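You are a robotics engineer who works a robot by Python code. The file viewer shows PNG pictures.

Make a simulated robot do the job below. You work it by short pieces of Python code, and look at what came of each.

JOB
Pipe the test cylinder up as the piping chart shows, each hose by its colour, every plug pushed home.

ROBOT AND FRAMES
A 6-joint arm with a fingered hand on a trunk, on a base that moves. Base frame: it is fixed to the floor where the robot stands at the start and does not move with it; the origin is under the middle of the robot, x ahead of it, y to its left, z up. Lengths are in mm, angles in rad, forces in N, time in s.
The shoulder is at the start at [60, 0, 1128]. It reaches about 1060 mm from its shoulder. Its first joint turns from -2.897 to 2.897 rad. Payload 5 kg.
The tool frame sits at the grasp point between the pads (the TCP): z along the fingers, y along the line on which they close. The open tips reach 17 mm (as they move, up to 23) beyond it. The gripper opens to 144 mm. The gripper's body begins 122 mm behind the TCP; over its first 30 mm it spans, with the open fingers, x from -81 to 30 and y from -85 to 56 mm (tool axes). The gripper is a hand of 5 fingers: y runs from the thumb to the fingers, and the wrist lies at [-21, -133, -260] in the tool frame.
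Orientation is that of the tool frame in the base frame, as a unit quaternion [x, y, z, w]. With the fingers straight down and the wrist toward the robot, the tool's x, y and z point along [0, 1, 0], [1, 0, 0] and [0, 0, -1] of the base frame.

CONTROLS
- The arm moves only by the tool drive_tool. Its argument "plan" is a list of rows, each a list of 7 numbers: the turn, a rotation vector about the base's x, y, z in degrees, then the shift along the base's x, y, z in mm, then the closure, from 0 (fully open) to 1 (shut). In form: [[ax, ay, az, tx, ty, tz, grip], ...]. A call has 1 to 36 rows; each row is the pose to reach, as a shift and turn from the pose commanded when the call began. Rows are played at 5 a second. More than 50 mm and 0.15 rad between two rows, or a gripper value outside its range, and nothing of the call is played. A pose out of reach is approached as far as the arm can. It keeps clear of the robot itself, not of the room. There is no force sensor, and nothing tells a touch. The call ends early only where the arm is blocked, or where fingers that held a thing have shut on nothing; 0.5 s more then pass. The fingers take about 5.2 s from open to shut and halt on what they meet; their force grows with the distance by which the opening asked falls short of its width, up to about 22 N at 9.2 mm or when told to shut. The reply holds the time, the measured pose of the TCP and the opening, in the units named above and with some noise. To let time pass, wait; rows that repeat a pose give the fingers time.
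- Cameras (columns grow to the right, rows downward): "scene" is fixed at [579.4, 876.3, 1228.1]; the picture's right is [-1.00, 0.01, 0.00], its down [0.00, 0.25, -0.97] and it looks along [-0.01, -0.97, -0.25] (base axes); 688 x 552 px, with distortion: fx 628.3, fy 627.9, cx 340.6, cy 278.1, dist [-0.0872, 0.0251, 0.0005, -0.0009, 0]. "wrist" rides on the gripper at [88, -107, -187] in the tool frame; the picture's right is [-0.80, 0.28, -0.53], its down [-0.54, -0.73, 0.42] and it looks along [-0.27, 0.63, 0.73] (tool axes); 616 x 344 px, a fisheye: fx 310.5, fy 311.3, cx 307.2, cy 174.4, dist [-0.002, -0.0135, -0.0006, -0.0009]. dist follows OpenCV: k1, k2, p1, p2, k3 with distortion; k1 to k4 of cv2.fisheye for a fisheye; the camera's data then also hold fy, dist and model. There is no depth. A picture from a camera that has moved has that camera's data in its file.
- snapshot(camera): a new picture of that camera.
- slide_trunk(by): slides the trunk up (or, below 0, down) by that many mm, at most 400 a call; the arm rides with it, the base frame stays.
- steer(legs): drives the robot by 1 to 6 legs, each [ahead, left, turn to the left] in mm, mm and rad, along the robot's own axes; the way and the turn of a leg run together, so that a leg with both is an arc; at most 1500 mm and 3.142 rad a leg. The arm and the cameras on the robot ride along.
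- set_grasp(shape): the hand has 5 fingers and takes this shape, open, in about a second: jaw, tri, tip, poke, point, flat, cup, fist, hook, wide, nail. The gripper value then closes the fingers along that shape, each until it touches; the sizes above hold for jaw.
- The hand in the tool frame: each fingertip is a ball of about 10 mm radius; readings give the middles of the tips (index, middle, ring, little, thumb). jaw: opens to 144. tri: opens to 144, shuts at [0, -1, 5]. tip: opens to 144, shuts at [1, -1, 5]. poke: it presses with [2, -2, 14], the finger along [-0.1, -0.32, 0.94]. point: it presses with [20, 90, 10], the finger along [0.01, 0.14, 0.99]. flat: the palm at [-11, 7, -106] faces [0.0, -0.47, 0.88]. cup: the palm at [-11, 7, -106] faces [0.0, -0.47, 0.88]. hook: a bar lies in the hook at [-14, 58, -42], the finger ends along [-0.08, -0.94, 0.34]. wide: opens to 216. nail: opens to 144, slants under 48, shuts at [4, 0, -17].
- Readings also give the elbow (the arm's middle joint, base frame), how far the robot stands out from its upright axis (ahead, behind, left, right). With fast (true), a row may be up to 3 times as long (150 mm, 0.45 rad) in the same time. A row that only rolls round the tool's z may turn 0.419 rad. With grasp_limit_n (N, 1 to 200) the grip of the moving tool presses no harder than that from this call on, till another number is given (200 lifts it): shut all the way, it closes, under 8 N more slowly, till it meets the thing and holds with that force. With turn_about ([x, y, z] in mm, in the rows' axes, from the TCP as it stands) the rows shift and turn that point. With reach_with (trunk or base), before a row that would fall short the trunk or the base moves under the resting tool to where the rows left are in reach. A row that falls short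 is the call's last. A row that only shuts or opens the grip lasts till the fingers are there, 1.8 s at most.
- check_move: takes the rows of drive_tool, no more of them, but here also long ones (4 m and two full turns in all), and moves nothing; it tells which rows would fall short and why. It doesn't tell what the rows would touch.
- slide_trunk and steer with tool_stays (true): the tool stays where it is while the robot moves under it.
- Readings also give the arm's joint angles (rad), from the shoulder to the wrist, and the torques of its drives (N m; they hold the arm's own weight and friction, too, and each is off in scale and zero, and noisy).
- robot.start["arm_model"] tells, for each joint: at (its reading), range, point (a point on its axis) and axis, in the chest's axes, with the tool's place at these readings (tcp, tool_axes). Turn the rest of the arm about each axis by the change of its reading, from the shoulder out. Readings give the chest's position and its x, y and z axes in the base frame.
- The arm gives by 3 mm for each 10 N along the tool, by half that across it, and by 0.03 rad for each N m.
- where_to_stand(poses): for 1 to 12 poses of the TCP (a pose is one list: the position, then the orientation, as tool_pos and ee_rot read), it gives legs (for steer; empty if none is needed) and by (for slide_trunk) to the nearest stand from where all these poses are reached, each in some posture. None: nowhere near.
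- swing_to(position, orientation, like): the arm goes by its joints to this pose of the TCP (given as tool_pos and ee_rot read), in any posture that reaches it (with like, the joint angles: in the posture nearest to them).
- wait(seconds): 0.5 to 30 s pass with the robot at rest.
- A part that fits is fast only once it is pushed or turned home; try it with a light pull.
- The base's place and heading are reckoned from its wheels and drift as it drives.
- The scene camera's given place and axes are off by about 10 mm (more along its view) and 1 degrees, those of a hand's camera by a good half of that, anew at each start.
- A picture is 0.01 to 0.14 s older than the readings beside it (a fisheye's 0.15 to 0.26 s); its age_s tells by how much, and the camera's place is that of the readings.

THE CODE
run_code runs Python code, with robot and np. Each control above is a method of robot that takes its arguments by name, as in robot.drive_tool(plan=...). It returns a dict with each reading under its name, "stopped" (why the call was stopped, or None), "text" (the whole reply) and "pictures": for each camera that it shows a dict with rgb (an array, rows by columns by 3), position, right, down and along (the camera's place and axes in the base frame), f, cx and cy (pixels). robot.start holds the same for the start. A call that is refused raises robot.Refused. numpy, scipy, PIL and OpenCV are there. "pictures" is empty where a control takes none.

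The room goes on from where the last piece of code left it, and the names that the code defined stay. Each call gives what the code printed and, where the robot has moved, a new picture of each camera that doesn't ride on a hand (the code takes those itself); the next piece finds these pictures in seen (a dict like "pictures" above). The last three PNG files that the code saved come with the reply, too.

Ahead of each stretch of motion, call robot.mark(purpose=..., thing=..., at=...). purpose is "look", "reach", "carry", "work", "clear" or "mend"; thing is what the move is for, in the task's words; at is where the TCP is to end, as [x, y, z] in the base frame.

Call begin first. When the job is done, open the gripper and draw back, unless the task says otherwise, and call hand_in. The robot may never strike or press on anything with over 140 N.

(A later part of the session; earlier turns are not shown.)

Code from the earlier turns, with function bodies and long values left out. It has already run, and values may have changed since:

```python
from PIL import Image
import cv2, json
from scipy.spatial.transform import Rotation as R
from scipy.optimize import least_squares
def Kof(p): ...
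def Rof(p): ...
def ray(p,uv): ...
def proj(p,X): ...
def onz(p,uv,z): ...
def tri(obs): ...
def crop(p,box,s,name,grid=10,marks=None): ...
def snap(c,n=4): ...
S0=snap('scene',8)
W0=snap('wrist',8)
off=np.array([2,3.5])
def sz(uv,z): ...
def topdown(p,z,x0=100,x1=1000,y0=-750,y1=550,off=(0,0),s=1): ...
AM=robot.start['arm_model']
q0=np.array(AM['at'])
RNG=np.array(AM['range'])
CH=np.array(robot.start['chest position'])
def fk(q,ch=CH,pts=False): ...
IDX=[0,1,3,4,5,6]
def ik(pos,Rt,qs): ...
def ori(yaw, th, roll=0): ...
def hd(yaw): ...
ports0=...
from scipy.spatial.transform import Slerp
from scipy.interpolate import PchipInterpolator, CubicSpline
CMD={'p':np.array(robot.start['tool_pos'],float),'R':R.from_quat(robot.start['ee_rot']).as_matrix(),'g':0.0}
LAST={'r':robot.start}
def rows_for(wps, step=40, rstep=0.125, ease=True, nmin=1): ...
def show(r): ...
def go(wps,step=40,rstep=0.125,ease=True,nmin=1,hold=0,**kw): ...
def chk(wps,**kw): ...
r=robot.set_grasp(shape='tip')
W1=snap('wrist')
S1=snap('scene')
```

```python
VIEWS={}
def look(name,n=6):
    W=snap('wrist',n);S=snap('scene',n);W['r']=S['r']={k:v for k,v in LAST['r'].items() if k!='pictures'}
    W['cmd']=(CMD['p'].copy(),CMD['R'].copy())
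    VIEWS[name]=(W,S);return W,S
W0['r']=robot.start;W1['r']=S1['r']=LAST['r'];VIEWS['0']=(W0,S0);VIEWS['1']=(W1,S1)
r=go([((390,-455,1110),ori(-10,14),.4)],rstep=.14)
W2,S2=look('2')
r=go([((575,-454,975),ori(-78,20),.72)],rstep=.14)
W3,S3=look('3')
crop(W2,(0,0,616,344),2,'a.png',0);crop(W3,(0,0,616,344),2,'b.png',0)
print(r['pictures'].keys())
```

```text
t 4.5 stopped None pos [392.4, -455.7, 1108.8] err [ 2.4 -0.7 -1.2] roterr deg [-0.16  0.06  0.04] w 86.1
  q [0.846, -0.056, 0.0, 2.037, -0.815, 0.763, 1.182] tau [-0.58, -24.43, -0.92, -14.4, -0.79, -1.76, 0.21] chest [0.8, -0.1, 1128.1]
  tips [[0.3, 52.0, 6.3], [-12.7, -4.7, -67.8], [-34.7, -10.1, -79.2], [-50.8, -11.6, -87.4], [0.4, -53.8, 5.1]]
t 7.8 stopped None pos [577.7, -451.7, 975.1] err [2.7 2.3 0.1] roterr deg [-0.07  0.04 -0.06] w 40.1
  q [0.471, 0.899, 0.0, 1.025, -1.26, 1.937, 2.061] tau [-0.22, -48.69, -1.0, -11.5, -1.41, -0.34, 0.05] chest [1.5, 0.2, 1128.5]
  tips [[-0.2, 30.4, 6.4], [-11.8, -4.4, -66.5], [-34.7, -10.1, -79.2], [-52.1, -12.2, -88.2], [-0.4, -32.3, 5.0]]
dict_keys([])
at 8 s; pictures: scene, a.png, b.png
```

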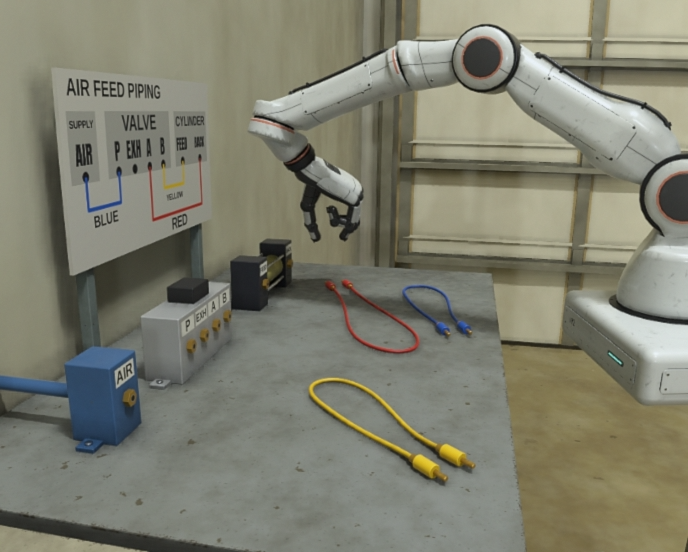

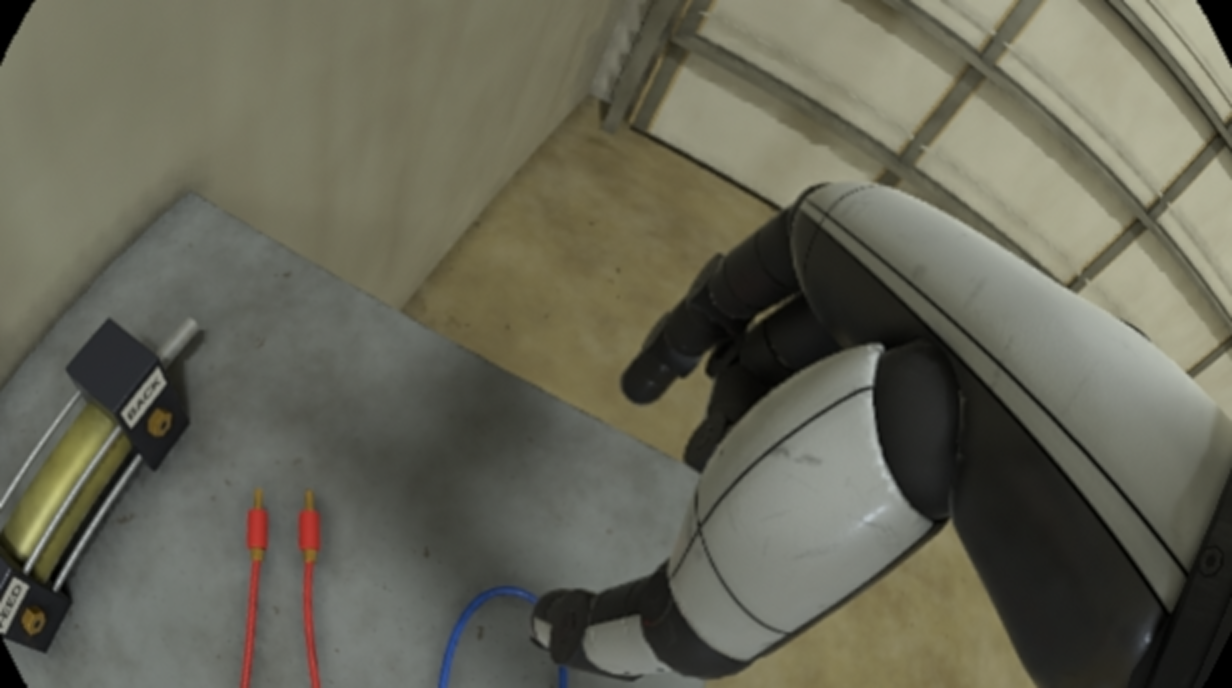

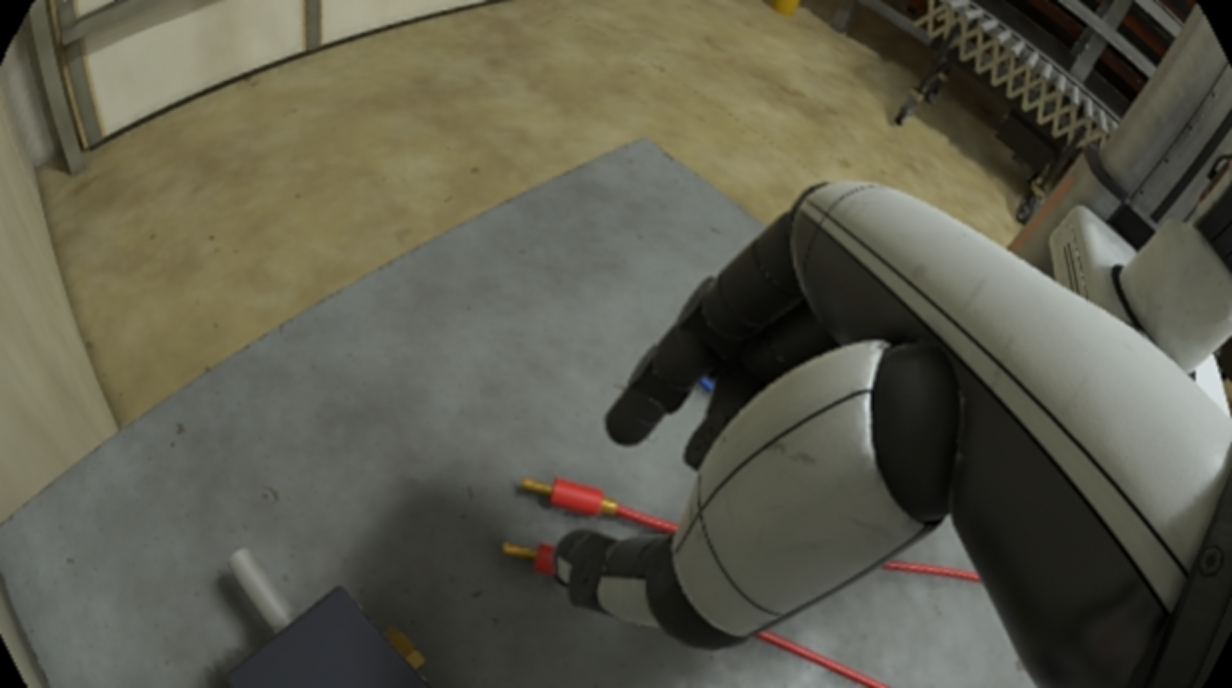

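```python
print(LAST['r']['text'])
crop(W2,(0,140,230,344),6,'a.png',10);crop(W3,(80,200,330,344),6,'b.png',10);crop(W0,(240,10,400,170),8,'c.png',10)
```

```text
time: 7.8
tool_pos: [577.7, -451.7, 975.1]
ee_rot: [0.765, -0.62, 0.135, 0.11]
grip_width: 40.1
shape: tip
fingertips: [[-0.2, 30.4, 6.4], [-11.8, -4.4, -66.5], [-34.7, -10.1, -79.2], [-52.1, -12.2, -88.2], [-0.4, -32.3, 5.0]]
joint angles: [0.471, 0.899, 0.0, 1.025, -1.26, 1.937, 2.061]
joint torques: [-0.22, -48.69, -1.0, -11.5, -1.41, -0.34, 0.05]
elbow: [328.6, -136.8, 1317.7]
joints allow a turn about the tool's z of: [1.396, -2.269]
trunk travel left (down, up): [-537.0, 53.0]
robot x, y, heading: [-2.4, -0.3, 0.0]
stands out: [752.0, 319.0, 319.0, 474.0]
chest position: [1.5, 0.2, 1128.5]
chest axes: [[1.0, 0.0, -0.0013], [0.0, 1.0, 0.0006], [0.0013, -0.0006, 1.0]]
at 8 s; pictures: a.png, b.png, c.png
```

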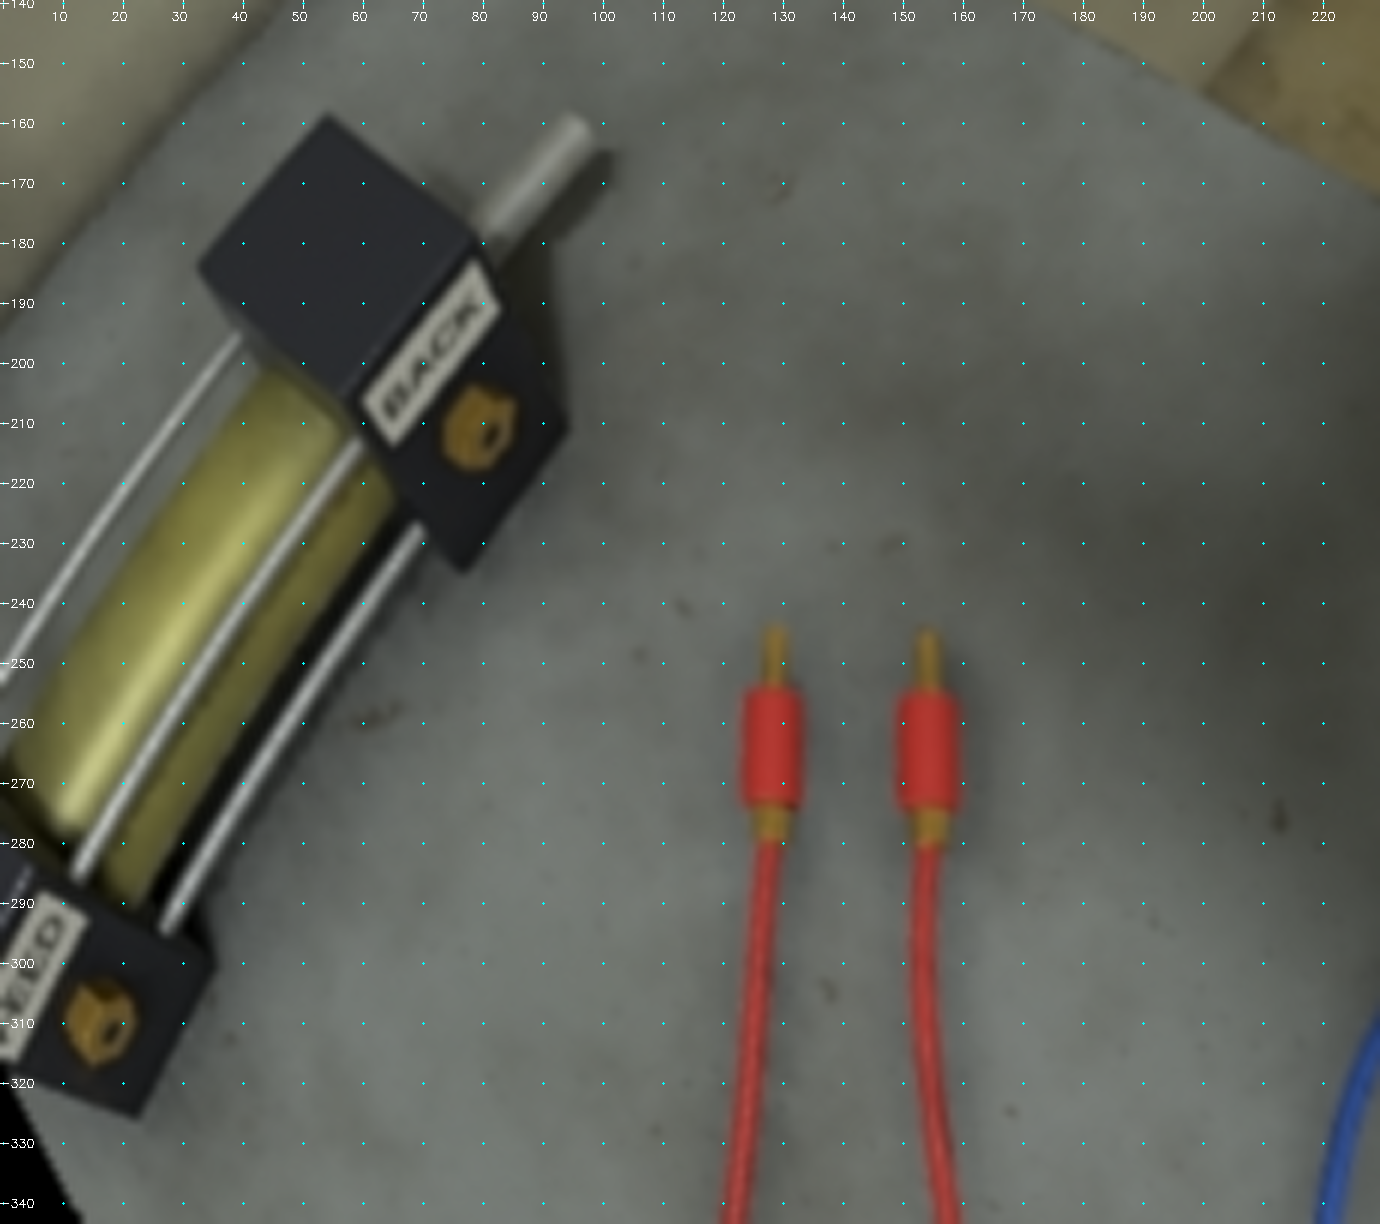

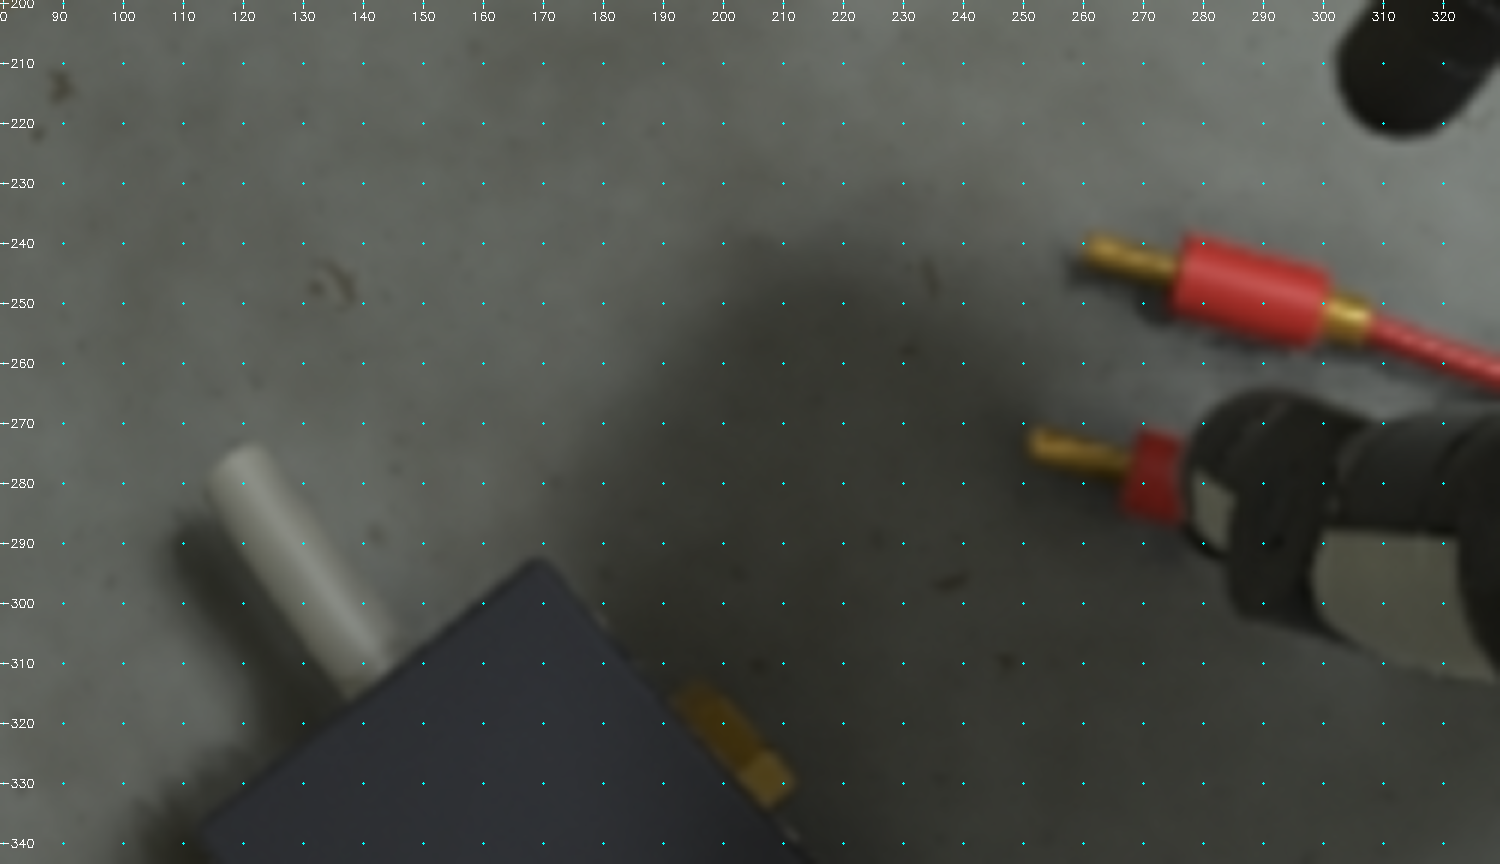

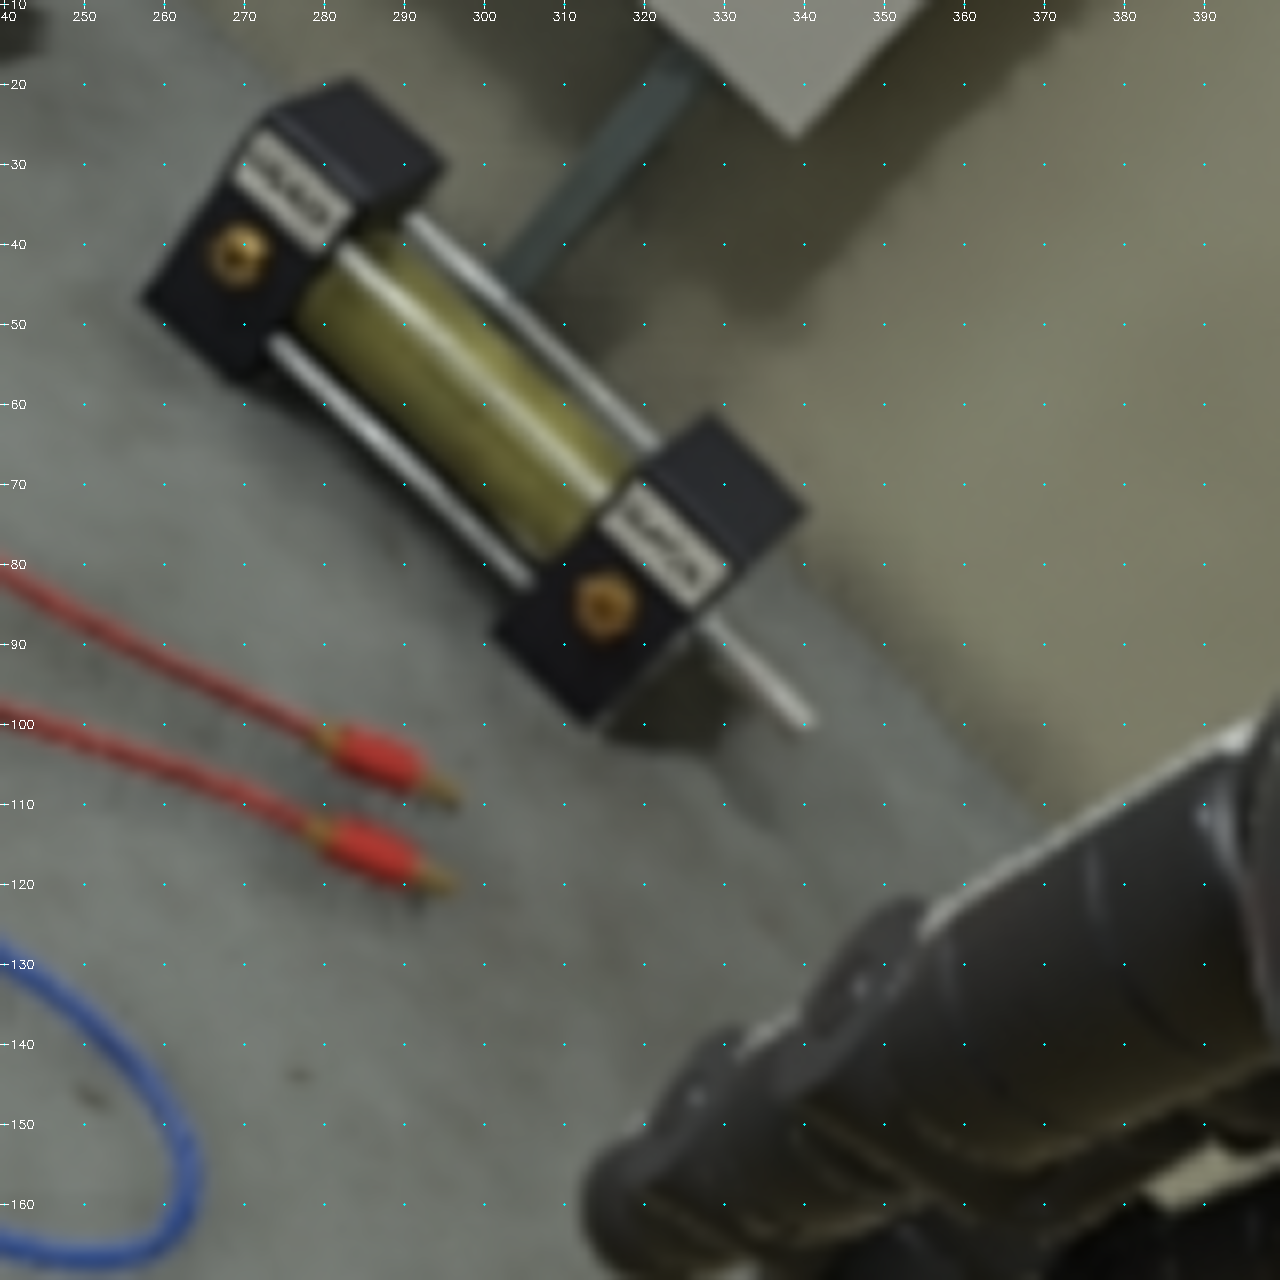

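```python
def toolpose(W):
    r=W['r'];return np.array(r['tool_pos']),R.from_quat(r['ee_rot']).as_matrix()
def tipsw(W):
    p,Rm=toolpose(W);return np.array(W['r']['fingertips'])[[0,4]]@Rm.T+p
def tiles(lst,name,h=16,s=10,ncol=4):
    T=[]
    for it in lst:
        p,c=it[:2];H,Wd=p['rgb'].shape[:2]
        cx=int(np.clip(round(c[0]),h,Wd-h));cy=int(np.clip(round(c[1]),h,H-h))
        im=p['rgb'];sub=im[cy-h:cy+h,cx-h:cx+h];lo,hi=sub.min(),sub.max()
        im=255*np.clip((im-lo)/(hi-lo+1e-6),0,1)**.8*.85
        T.append(crop(im,(cx-h,cy-h,cx+h,cy+h),s,None,5 if s>=8 else 10,marks=it[2] if len(it)>2 else None))
    while len(T)%ncol: T.append(T[0]*0)
    Image.fromarray(np.vstack([np.hstack(T[i:i+ncol]) for i in range(0,len(T),ncol)])).save(name)
L=[]
for W,S in((W1,S1),(W2,S2),(W3,S3)):
    t=tipsw(W)
    for p in (W,S):
        for i in(0,1):
            u=proj(p,t[i]);L.append((p,u,u));print(u)
tiles(L,'a.png')
tiles([(W0,(277.5,270)),(W3,(322,69)),(S0,(492.5,274)),(S0,(211,219)),(W2,(95,96)),(W2,(309,135)),(W3,(106,118)),(W2,(316,64)),(W3,(44,75)),(W2,(240,316)),(W2,(143,137)),(W3,(309,194))],'b.png')
crop(S0,(222,232,302,318),14,'c.png',5)
```

```text
[327.437 168.649]
[268.164 344.47 ]
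[540.221 130.308]
[612.659 130.28 ]
[319.448 191.117]
[279.432 307.237]
[422.315 172.842]
[420.489 177.066]
[312.842 213.088]
[289.814 282.413]
[348.27  236.952]
[319.83  237.676]
at 8 s; pictures: a.png, b.png, c.png
```

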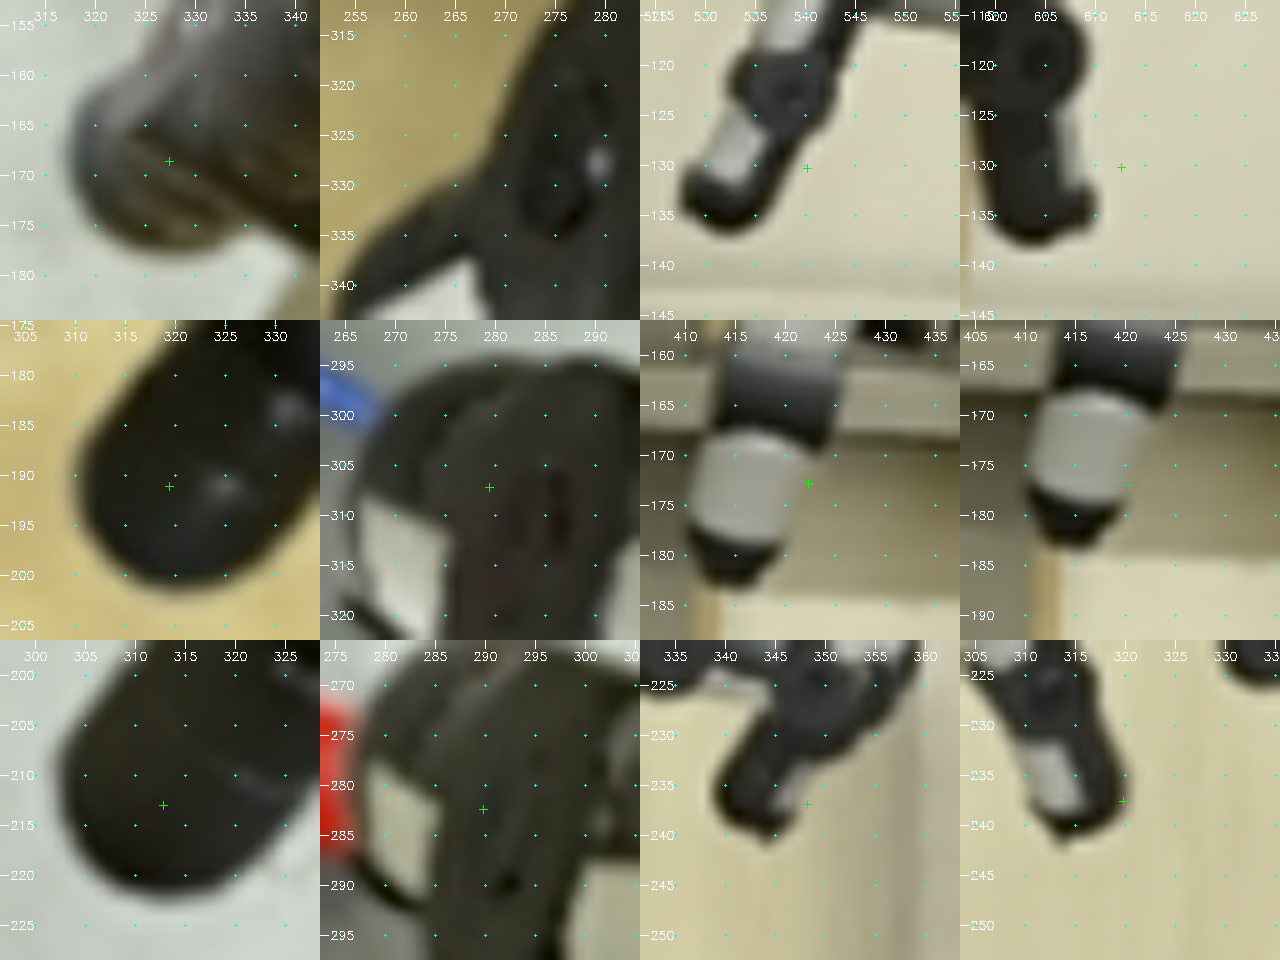

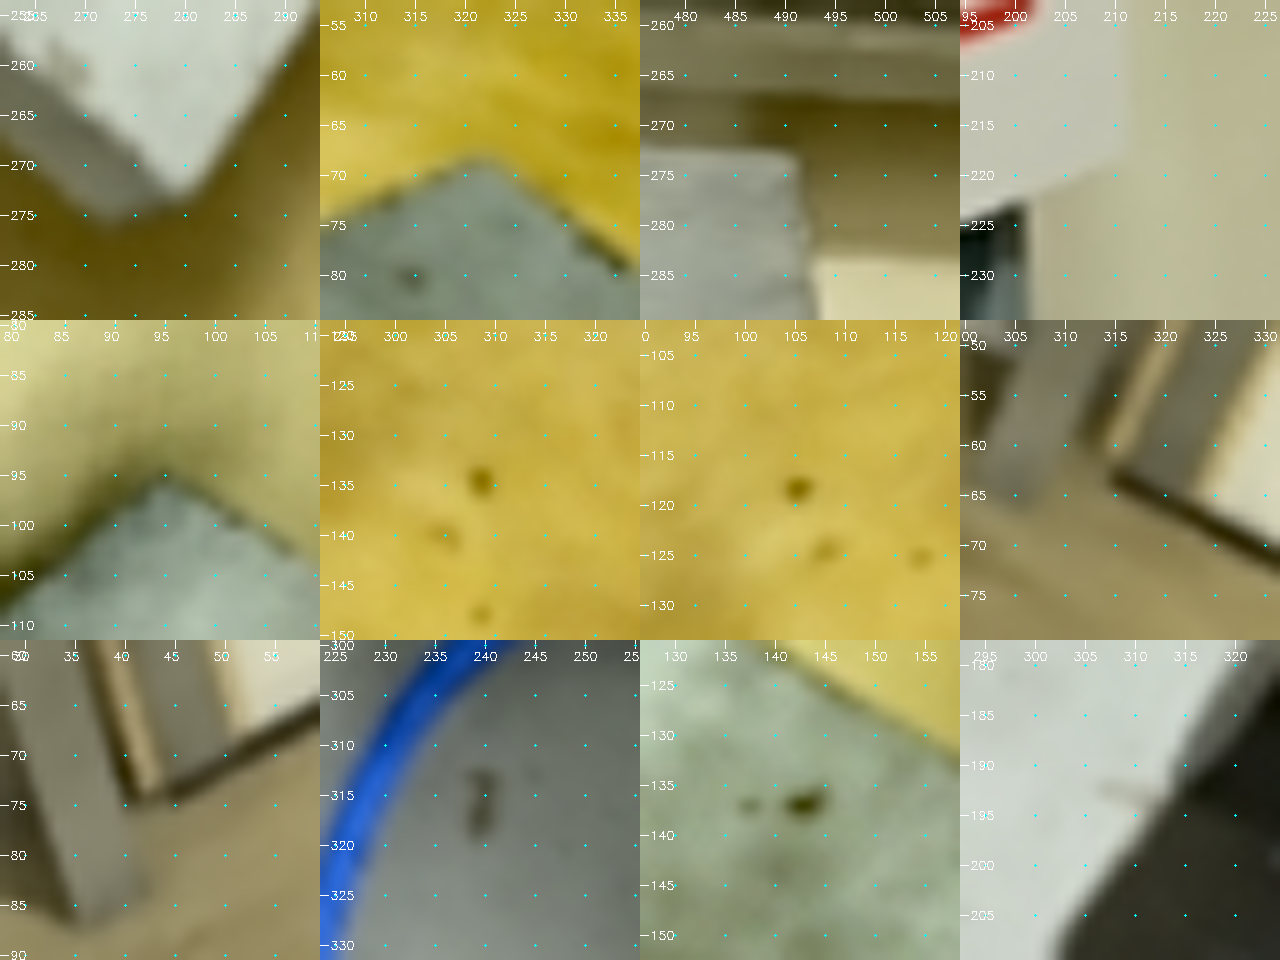

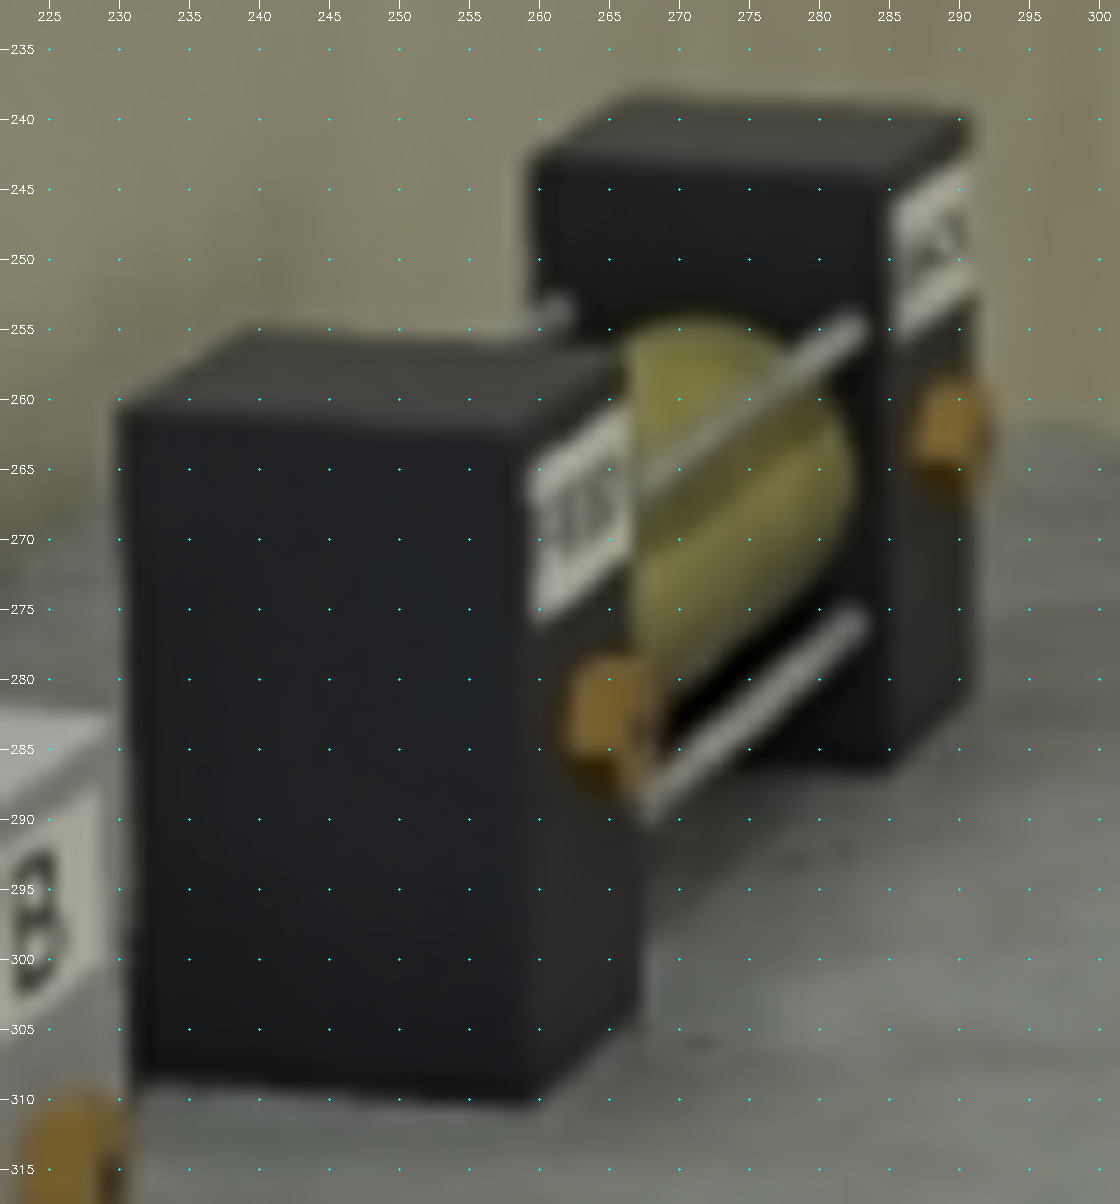

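```python
OBS={
'back':{'S':(291.0,263.0),'0':(315,85.5),'2':(81.3,211.8)},
'feed':{'S':(267.2,283.7),'0':(269.0,41.7),'2':(18.0,311.2)},
'cA_bl':{'S':(259.7,310.8),'0':(256.8,46.8),'2':(22.5,326.2)},
'cA_br':{'S':(267.2,304.5),'0':(269,57.8),'2':(36,300.3)},
'cB_bl':{'S':(285,286.8),'0':(300.7,88.3),'2':(76.8,235.5)},
'cB_br':{'S':(291.2,281.5),'0':(313,100.4),'2':(94.7,210.5)},
'cB_tr':{'S':(291.1,239.4),'2':(78.8,178.3),'3':(169.3,291.8)},
'cB_trr':{'S':(266,238),'0':(340.6,73.3),'2':(54,158),'3':(112,337.3)},
'cB_trl':{'S':(259.1,242.4),'0':(328.2,60.8),'2':(32,184)},
'cA_trl':{'S':(229.6,260.2),'0':(283.3,18.8)},
'cA_trr':{'S':(238.8,254.8),'0':(295.6,30.2)},
'rod':{'0':(340.6,99.7),'2':(96,160.5),'3':(118.5,276.7)},
'board':{'S':(211.7,218.9),'0':(338.8,27.4)},
'tcorner':{'S':(491.4,272.4),'0':(279.6,274.8),'3':(321.7,67.8)},
'r1tip':{'0':(296.6,109.3),'2':(128.8,243.7),'3':(251.2,272.8)},
'r2tip':{'0':(296.1,120.3),'2':(154,244.3),'3':(260.2,240.2)},
'r1c':{'S':(329.6,284.2),'0':(286.6,104.6),'2':(128.2,263.9)},
'r2c':{'S':(346.5,283),'0':(285.8,116.2),'2':(154.3,264.5),'3':(288,248)},
'f1':{'2':(308.6,134.6),'3':(105.3,118.3)},'f2':{'2':(308.5,148),'3':(117.5,125.2)},'f3':{'2':(304.9,140.3),'3':(108.2,124.6)},
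's1':{'0':(251,146.7),'2':(239.6,316)},'s2':{'0':(276.9,143.9),'2':(212.6,276.2)},'s3':{'2':(142.8,136.9),'3':(89.8,213.7)},
's4':{'2':(113.3,240.8),'3':(237.7,296.5)},'s5':{'2':(106,248.5),'3':(247.2,309.8)},'s6':{'2':(148,230.3),'3':(234.7,245.8)},
's7':{'S':(385.6,342),'0':(162.6,52)},
'b1tip':{'S':(448,334.3),'0':(139.6,78.3)},'b2tip':{'S':(470,332.6),'0':(130,90.4)},
'b1c':{'S':(442.7,328.2),'0':(151.7,84)},'b2c':{'S':(464,326.7),'0':(142.8,96)},
}
ONT={'cA_bl','cA_br','cB_bl','cB_br','tcorner'}|{'s%d'%i for i in range(1,60)}
FLOOR={'f1','f2','f3'};PORTN={'back','feed','air','p','exh','a','b'}
TIPOBS=[('1',0,'S',(532.3,132.4)),('1',1,'S',(604,133.3)),('3',0,'S',(343.4,235.8)),('3',1,'S',(315.7,236.8)),('2',1,'S',(415.3,177.8)),
('1',0,'W',(327.2,167.9)),('2',0,'W',(320.4,191)),('3',0,'W',(313.2,211.4))]
def corr(p,x):
    q=dict(p);Rm=Rof(p);U,_,Vt=np.linalg.svd(Rm);Rm=U@Vt
    q['position']=p['position']+Rm@x[3:6];R2=Rm@R.from_rotvec(np.radians(x[:3])).as_matrix()
    q['right'],q['down'],q['along']=R2.T;return q
CAL={'S':np.zeros(6),'W':np.zeros(6)};PT={}
def cam(v): return corr(S0,CAL['S']) if v=='S' else corr(VIEWS[v][0],CAL['W']+CAL.get(v,0))
def cS(S): return corr(S,CAL['S'])
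def cW(W): return corr(W,CAL['W'])
def BA(verbose=True):
    names=list(OBS);vs=sorted({v for o in OBS.values() for v in o if v!='S'})
    X0=[PT[n] if n in PT else tri([(cam(v),u) for v,u in OBS[n].items()])[0] for n in names]
    byv={v:([i for i,n in enumerate(names) if v in OBS[n]],np.array([OBS[n][v] for n in names if v in OBS[n]])) for v in vs+['S']}
    it=[i for i,n in enumerate(names) if n in ONT];fl=[i for i,n in enumerate(names) if n in FLOOR];ip=[i for i,n in enumerate(names) if n in PORTN]
    tw=[tipsw(VIEWS[v][0])[i] for v,i,c,u in TIPOBS]
    nv=14+6*len(vs)
    def f(x):
        X=x[nv:].reshape(-1,3);cs={'S':corr(S0,x[:6])}
        for j,v in enumerate(vs): cs[v]=corr(VIEWS[v][0],x[6:12]+x[14+6*j:20+6*j])
        r=[((proj(cs[v],X[i])-u)/.4).ravel() for v,(i,u) in byv.items()]
        for (v,i,c,u),t in zip(TIPOBS,tw): r.append((proj(cs['S'] if c=='S' else corr(VIEWS[v][0],x[6:12]),t)-u)/(.7 if c=='S' else 1.2))
        r+=[x[:3]/1,x[3:6]/[10,10,20],x[6:9]/.6,x[9:12]/5,(X[it,2]-x[12])/.3,X[fl,2]/1,(X[ip,2]-x[13])/.2,(x[14:nv].reshape(-1,6)/[.1,.1,.1,.5,.5,.5]).ravel()]
        return np.concatenate(r)
    r=least_squares(f,np.r_[CAL['S'],CAL['W'],CAL.get('zt',850),CAL.get('zp',900),np.zeros(6*len(vs)),np.ravel(X0)],loss='soft_l1',f_scale=2,x_scale='jac',max_nfev=25)
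    x=r.x;CAL.update(S=x[:6],W=x[6:12],zt=x[12],zp=x[13]);sd=np.sqrt(np.diag(np.linalg.inv(r.jac.T@r.jac)))
    for j,v in enumerate(vs): CAL[v]=x[14+6*j:20+6*j];print(v,CAL[v])
    print('S',x[:6],sd[:6],'\nW',x[6:12],sd[6:12],'\nzt,zp',x[12:14],sd[12:14],'cost',r.cost,len(r.fun)-len(x))
    for i,n in enumerate(names):
        PT[n]=x[nv+3*i:nv+3*i+3];e={v:np.round(proj(cam(v),PT[n])-u,1).tolist() for v,u in OBS[n].items()}
        if verbose or n in PORTN or np.abs(list(e.values())).max()>.9: print(n,np.round(PT[n],1),np.round(sd[nv+3*i:nv+3*i+3],1),e)
BA()
```

```text
0 [-0.003  0.017  0.013  0.16  -0.255  0.178]
2 [ 0.068  0.019 -0.063  0.342 -0.011 -0.139]
3 [-0.094  0.015  0.025 -0.339  0.486 -0.055]
S [ -0.27    0.527  -0.483   0.036  -2.897 -19.847] [0.138 0.201 0.102 4.959 3.269 3.43 ] 
W [ 0.242  0.652 -0.93  -3.309  2.262 -0.866] [0.107 0.13  0.17  0.884 0.772 1.362] 
zt,zp [850.592 900.487] [0.88 1.04] cost 36.180343462022456 97
back [ 663.3 -487.8  900.5] [1.2 1.3 1. ] {'S': [0.3, -0.0], '0': [-0.2, 0.2], '2': [-0.3, -0.1]}
feed [ 701.1 -311.6  900.5] [1.3 1.5 1. ] {'S': [-0.0, -0.0], '0': [-0.1, 0.1], '2': [-0.0, -0.0]}
cA_bl [ 715.1 -289.   850.7] [1.4 1.6 0.9] {'S': [-0.2, 0.2], '0': [-0.3, 0.3], '2': [0.1, -0.1]}
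cA_br [ 704.8 -338.9  850.5] [1.3 1.5 0.9] {'S': [-0.1, -0.9], '0': [-0.3, 0.7], '2': [-0.3, 0.1]}
cB_bl [ 677.1 -464.8  850.7] [1.2 1.3 0.9] {'S': [-0.2, 0.1], '0': [-0.6, 0.5], '2': [-0.0, -0.1]}
cB_br [ 666.5 -515.1  850.6] [1.2 1.3 0.9] {'S': [-0.4, -0.5], '0': [-0.2, 0.9], '2': [-0.1, 0.2]}
cB_tr [ 665.6 -513.9  949.5] [1.  1.1 1.1] {'S': [-0.3, -0.0], '2': [0.2, -0.2], '3': [0.1, 0.0]}
cB_trr [ 723.  -526.3  949.6] [1.2 1.3 1.2] {'S': [0.2, 0.2], '0': [0.2, -0.1], '2': [-0.3, 0.3], '3': [-0.1, -0.1]}
cB_trl [ 733.6 -476.9  949.5] [1.3 1.4 1.2] {'S': [0.1, 0.1], '0': [0.0, -0.0], '2': [-0.1, -0.1]}
cA_trl [ 772.2 -300.5  950.3] [1.5 2.  1.2] {'S': [0.1, 0.3], '0': [0.3, -0.3]}
cA_trr [ 761.1 -350.   949.9] [1.5 2.  1.2] {'S': [0.1, 0.2], '0': [0.3, -0.3]}
rod [ 682.3 -573.2  903.9] [1.1 1.3 1.4] {'0': [0.1, 0.4], '2': [-0.2, -0.2], '3': [0.2, 0.0]}
board [ 831.2 -443.2 1008.4] [1.6 2.1 1.3] {'S': [-0.1, -0.2], '0': [-0.2, 0.2]}
tcorner [ 172.3 -606.8  850.5] [1.  1.2 0.9] {'S': [0.3, 0.1], '0': [0.5, -0.3], '3': [0.2, -0.1]}
r1tip [ 586.  -483.4  858.9] [0.9 1.  1.3] {'0': [0.2, -0.3], '2': [0.3, 0.2], '3': [-0.1, 0.1]}
r2tip [ 548.3 -496.4  860. ] [0.8 0.9 1.2] {'0': [0.4, -0.1], '2': [0.3, 0.1], '3': [-0.0, 0.2]}
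r1c [ 575.8 -453.6  859.9] [1.  1.1 1.3] {'S': [0.3, 0.3], '0': [0.2, -0.3], '2': [-0.0, -0.1]}
r2c [ 537.7 -466.2  860.2] [0.8 0.9 1.1] {'S': [0.4, -0.0], '0': [0.0, -0.5], '2': [-0.0, 0.4], '3': [-0.5, -0.1]}
f1 [  143.2 -1697.7    -0. ] [4.9 4.7 1. ] {'2': [-0.0, 0.1], '3': [-0.0, -0.1]}
f2 [  129.2 -1593.3    -0. ] [4.6 4.3 1. ] {'2': [0.0, -0.2], '3': [0.1, 0.1]}
f3 [  160.2 -1642.2    -0. ] [4.7 4.5 1. ] {'2': [-0.1, -0.1], '3': [0.2, -0.1]}
s1 [ 397.7 -432.6  850.6] [0.8 0.9 0.9] {'0': [-0.1, -0.2], '2': [0.1, -0.1]}
s2 [ 450.2 -481.3  850.6] [0.8 0.9 0.9] {'0': [-0.3, -0.4], '2': [0.2, -0.3]}
s3 [ 652.1 -682.7  850.6] [1.3 1.4 0.9] {'2': [0.3, -0.0], '3': [-0.0, 0.2]}
s4 [ 614.5 -481.   850.6] [1.  1.1 0.9] {'2': [0.1, -0.1], '3': [0.0, 0.1]}
s5 [ 620.9 -464.8  850.6] [1.  1.1 0.9] {'2': [0.1, 0.0], '3': [-0.0, 0.0]}
s6 [ 567.8 -517.5  850.6] [0.9 1.  0.9] {'2': [0.1, 0.1], '3': [-0.1, 0.0]}
s7 [ 479.9 -120.4  850.5] [1.6 1.7 0.9] {'S': [0.1, -0.1], '0': [0.1, -0.2]}
b1tip [ 368.4 -138.8  857.8] [1.5 1.6 1.1] {'S': [0.2, 0.1], '0': [0.2, -0.1]}
b2tip [ 327.7 -145.5  858.5] [1.5 1.6 1.1] {'S': [0.3, 0.2], '0': [0.4, -0.2]}
b1c [ 373.1 -169.6  858.6] [1.5 1.5 1.1] {'S': [-0.2, -0.1], '0': [-0.2, 0.2]}
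b2c [ 333.1 -176.1  859.3] [1.4 1.5 1.1] {'S': [-0.2, -0.1], '0': [-0.3, 0.2]}
at 8 s; pictures: none, as the robot has not moved
```

```python
PLUG=[(-14,14,8),(14,32,3),(-22,-14,5)]  # axial from, to, radius
def cylpts(c,a,s0,s1,r,n=40):
    a=a/np.linalg.norm(a);u=np.cross(a,[0,0,1.]);u/=np.linalg.norm(u);v=np.cross(u,a)
    t=np.linspace(0,2*np.pi,n,endpoint=False);ring=r*(np.outer(np.cos(t),u)+np.outer(np.sin(t),v))
    return np.vstack([c+a*s0+ring,c+a*s1+ring])
def overlay(p,box,s,plugs=(),holes=(),marks=None,gain=1.0,grid=10):
    x0,y0,x1,y1=[int(v) for v in box];x0=max(x0,0);y0=max(y0,0)
    a=crop(255*np.clip(p['rgb']*gain/255,0,1)**.85,(x0,y0,x1,y1),s,None,grid,marks)
    def dr(P,col):
        uv=(proj(p,P)-[x0,y0]+.5)*s-.5;h=cv2.convexHull((uv*16).astype(np.int32));cv2.polylines(a,[h],True,col,1,cv2.LINE_AA,4)
    for c,ax in plugs:
        for s0,s1,r in PLUG: dr(cylpts(np.array(c,float),ax,s0,s1,r),(0,255,0))
    for c in holes:
        dr(cylpts(np.array(c,float),hd(YAW),0,0,3.5),(255,0,255))
    return a
def around(p,X,w=30,h=22):
    u=proj(p,X);H,Wd=p['rgb'].shape[:2];cx=int(np.clip(u[0],w,Wd-w));cy=int(np.clip(u[1],h,H-h));return (cx-w,cy-h,cx+w,cy+h)
def grid_save(T,name,ncol=2):
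    T=list(T)
    while len(T)%ncol: T.append(T[0]*0)
    Image.fromarray(np.vstack([np.hstack(T[i:i+ncol]) for i in range(0,len(T),ncol)])).save(name)
YAW=-12.1;ZT=850.6
Sc=cam('S')
y1c=onz(Sc,(425.5,465.8),ZT+8);y1t=onz(Sc,(445,478),ZT+8);y2c=onz(Sc,(452.3,454.6),ZT+8);y2t=onz(Sc,(472.6,465.3),ZT+8)
for c,t in((y1c,y1t),(y2c,y2t)): print(c,np.linalg.norm(t-c),np.degrees(np.arctan2(*(t-c)[[1,0]])))
PL=[((575.8,-453.6,ZT+8),hd(-71.1)),((537.7,-466.2,ZT+8),hd(-70.7)),(y1c,y1t-y1c),(y2c,y2t-y2c)]
m=np.array([558,-463,858.])
grid_save([overlay(p,around(p,X,42,30),8,PL) for p,X in((cam('2'),m),(cam('3'),m),(Sc,m),(Sc,(y1c+y2c)/2))],'a.png')
```

```text
[471.032 285.796 858.6  ] 30.002657872996277 125.55399158747709
[436.832 262.68  858.6  ] 29.482331396940292 128.75433195422403
at 8 s; pictures: a.png
```

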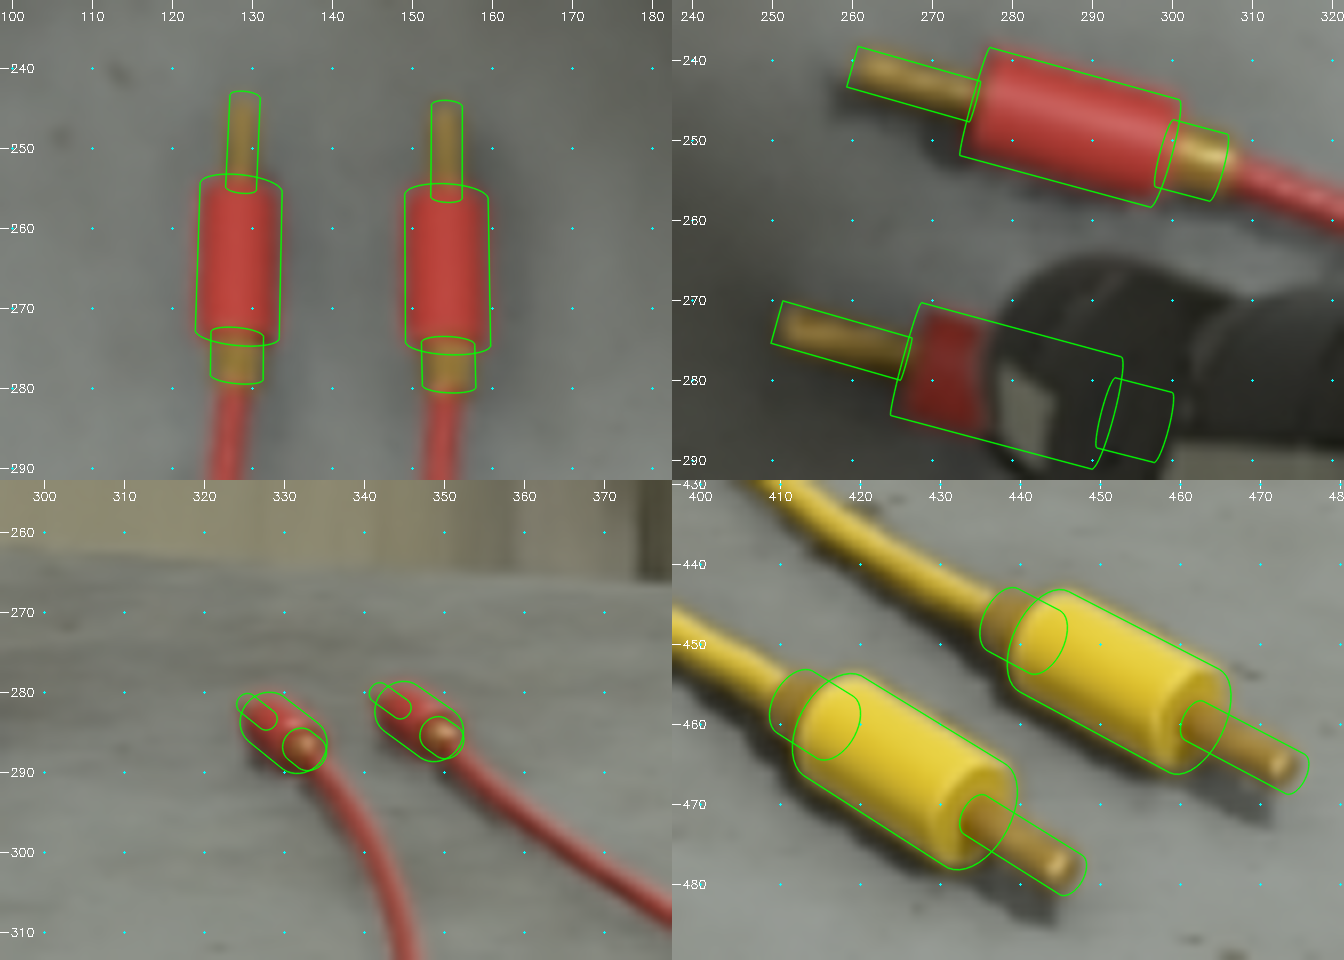

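```python
PLUG=[(-13.6,13.6,8),(13.6,31,3),(-22,-13.6,5)]
PIN=np.array([0,-1,5.7]);BIAS=np.array([2.6,1.6,-.2])
def gw(w): return 1-w/143.6
def tcp_for(pin,Rm): return np.array(pin,float)-Rm@PIN-BIAS
yaw=-71.1;c=np.array([575.6,-453.3,ZT+10]);Rg=ori(yaw,20);pin=c-2*hd(yaw)
robot.mark(purpose='reach',thing='first plug of the red hose',at=[float(v) for v in tcp_for(pin,Rg)+BIAS])
r=go([(tcp_for(pin+[0,0,24],Rg),Rg,gw(24))],step=25)
W4,S4=look('4')
t=tipsw(W4);print(t,t.mean(0)-pin)
def view2(W,S,X,plugs=(),holes=(),name='a.png',w=42,h=34,s=8,gain=1.2):
    t=tipsw(W)
    grid_save([overlay(p,around(p,X,w,h),s,pl,ho,marks=proj(p,t) if k else None,gain=gain) for k,pl,ho in((0,(),()),(1,plugs,holes)) for p in (cW(W),cS(S))],name)
view2(W4,S4,c+[0,0,10],PL)
```

```text
t 9.5 stopped None pos [570.9, -450.7, 888.0] err [ 0.1  0.8 -2.2] roterr deg [ 0.06  0.27 -0.1 ] w 24.8
  q [0.468, 0.92, 0.0, 1.21, -1.176, 1.634, 2.244] tau [-0.28, -49.06, -0.68, -11.2, -1.4, 0.05, 0.06] chest [1.6, 0.2, 1128.5]
  tips [[1.3, 20.2, 5.0], [-13.1, -5.4, -67.7], [-34.7, -10.1, -79.2], [-52.1, -12.2, -88.2], [-0.3, -20.8, 2.9]]
[[ 552.703 -459.981  883.822]
 [ 590.805 -444.665  885.085]] [-3.198 -0.916 23.854]
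at 9 s; pictures: scene, a.png
```

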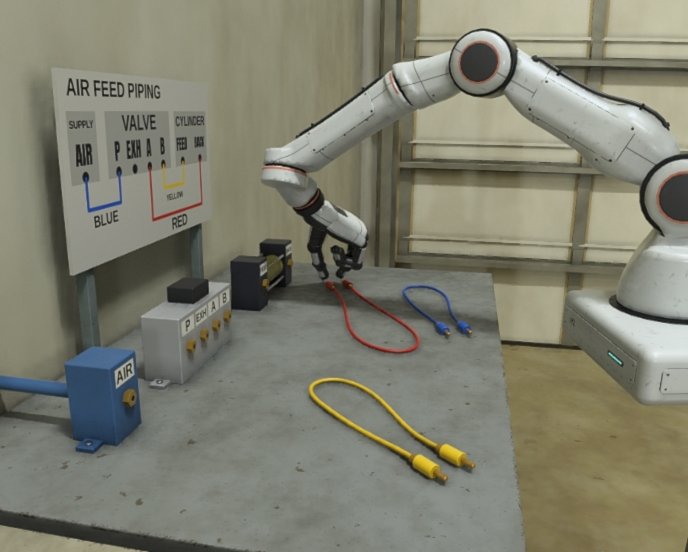

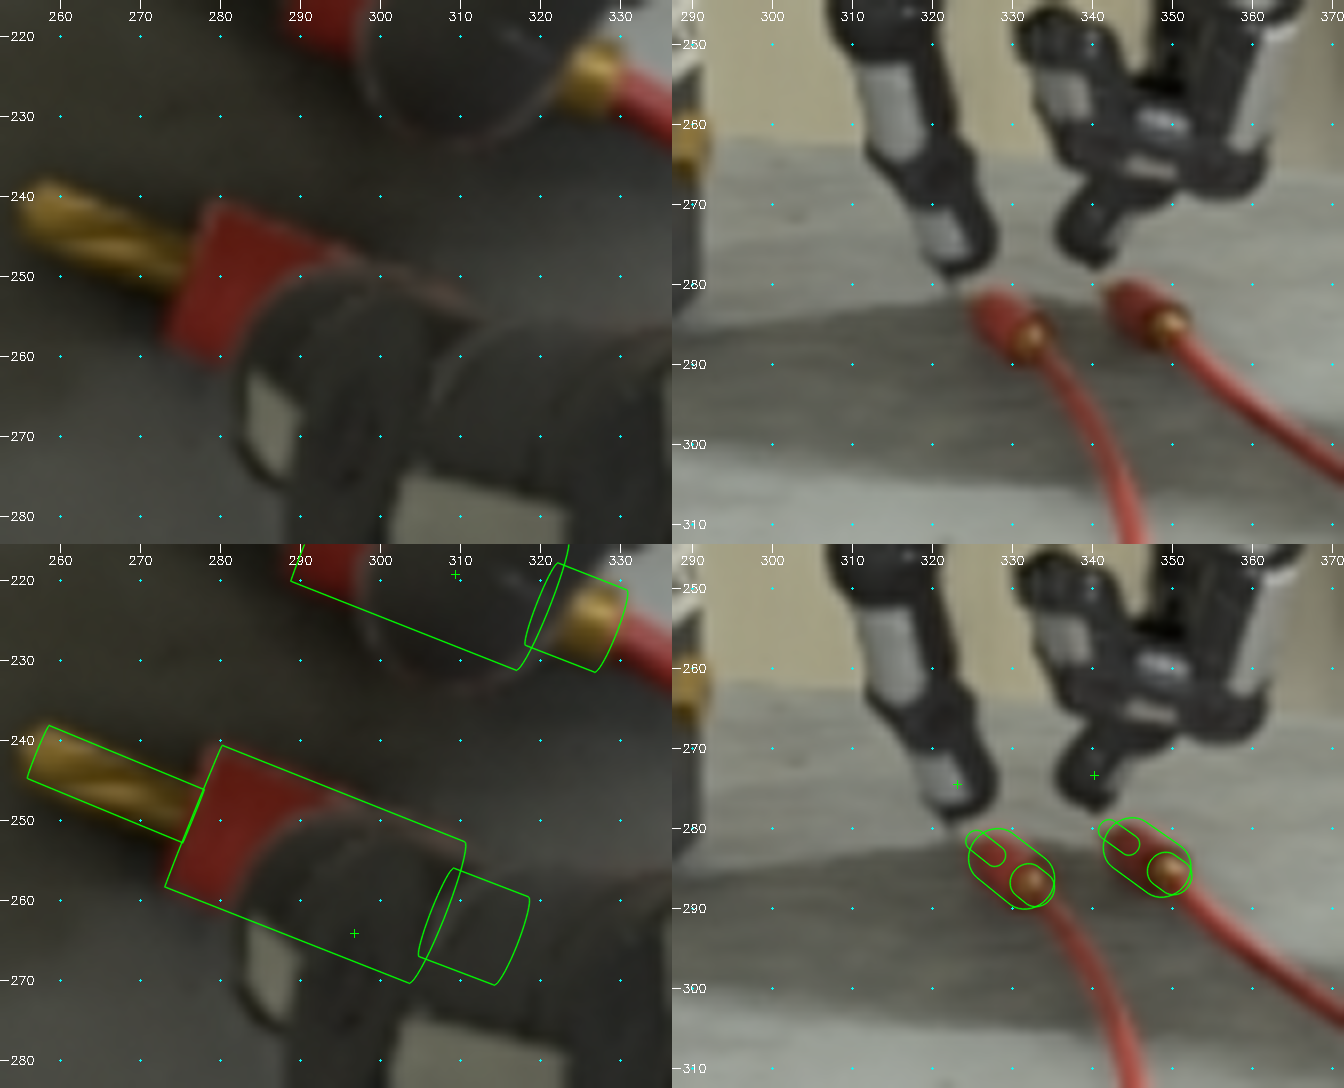

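```python
r=go([(CMD['p']+[2.6,.8,-8],None,None),(CMD['p']+[2.8,.8,-24],None,None)],step=8,ease=False)
W5,S5=look('5');t=tipsw(W5);print(t,t.mean(0)-pin)
view2(W5,S5,c+[0,0,5],PL)
```

```text
t 10.7 stopped None pos [575.3, -450.6, 867.3] err [1.7 0.1 1.1] roterr deg [ 0.13 -0.09 -0.29] w 24.8
  q [0.464, 0.962, 0.0, 1.19, -1.168, 1.609, 2.272] tau [-0.89, -45.87, -0.81, -9.49, -0.97, -0.12, 0.01] chest [1.3, 0.4, 1128.7]
  tips [[1.6, 21.4, 4.9], [-11.9, -5.8, -66.7], [-34.7, -10.1, -79.2], [-52.1, -12.2, -88.2], [-0.4, -23.2, 4.0]]
[[ 556.039 -460.433  863.191]
 [ 597.61  -444.128  863.453]] [ 1.872 -0.873  2.722]
at 11 s; pictures: scene, a.png
```

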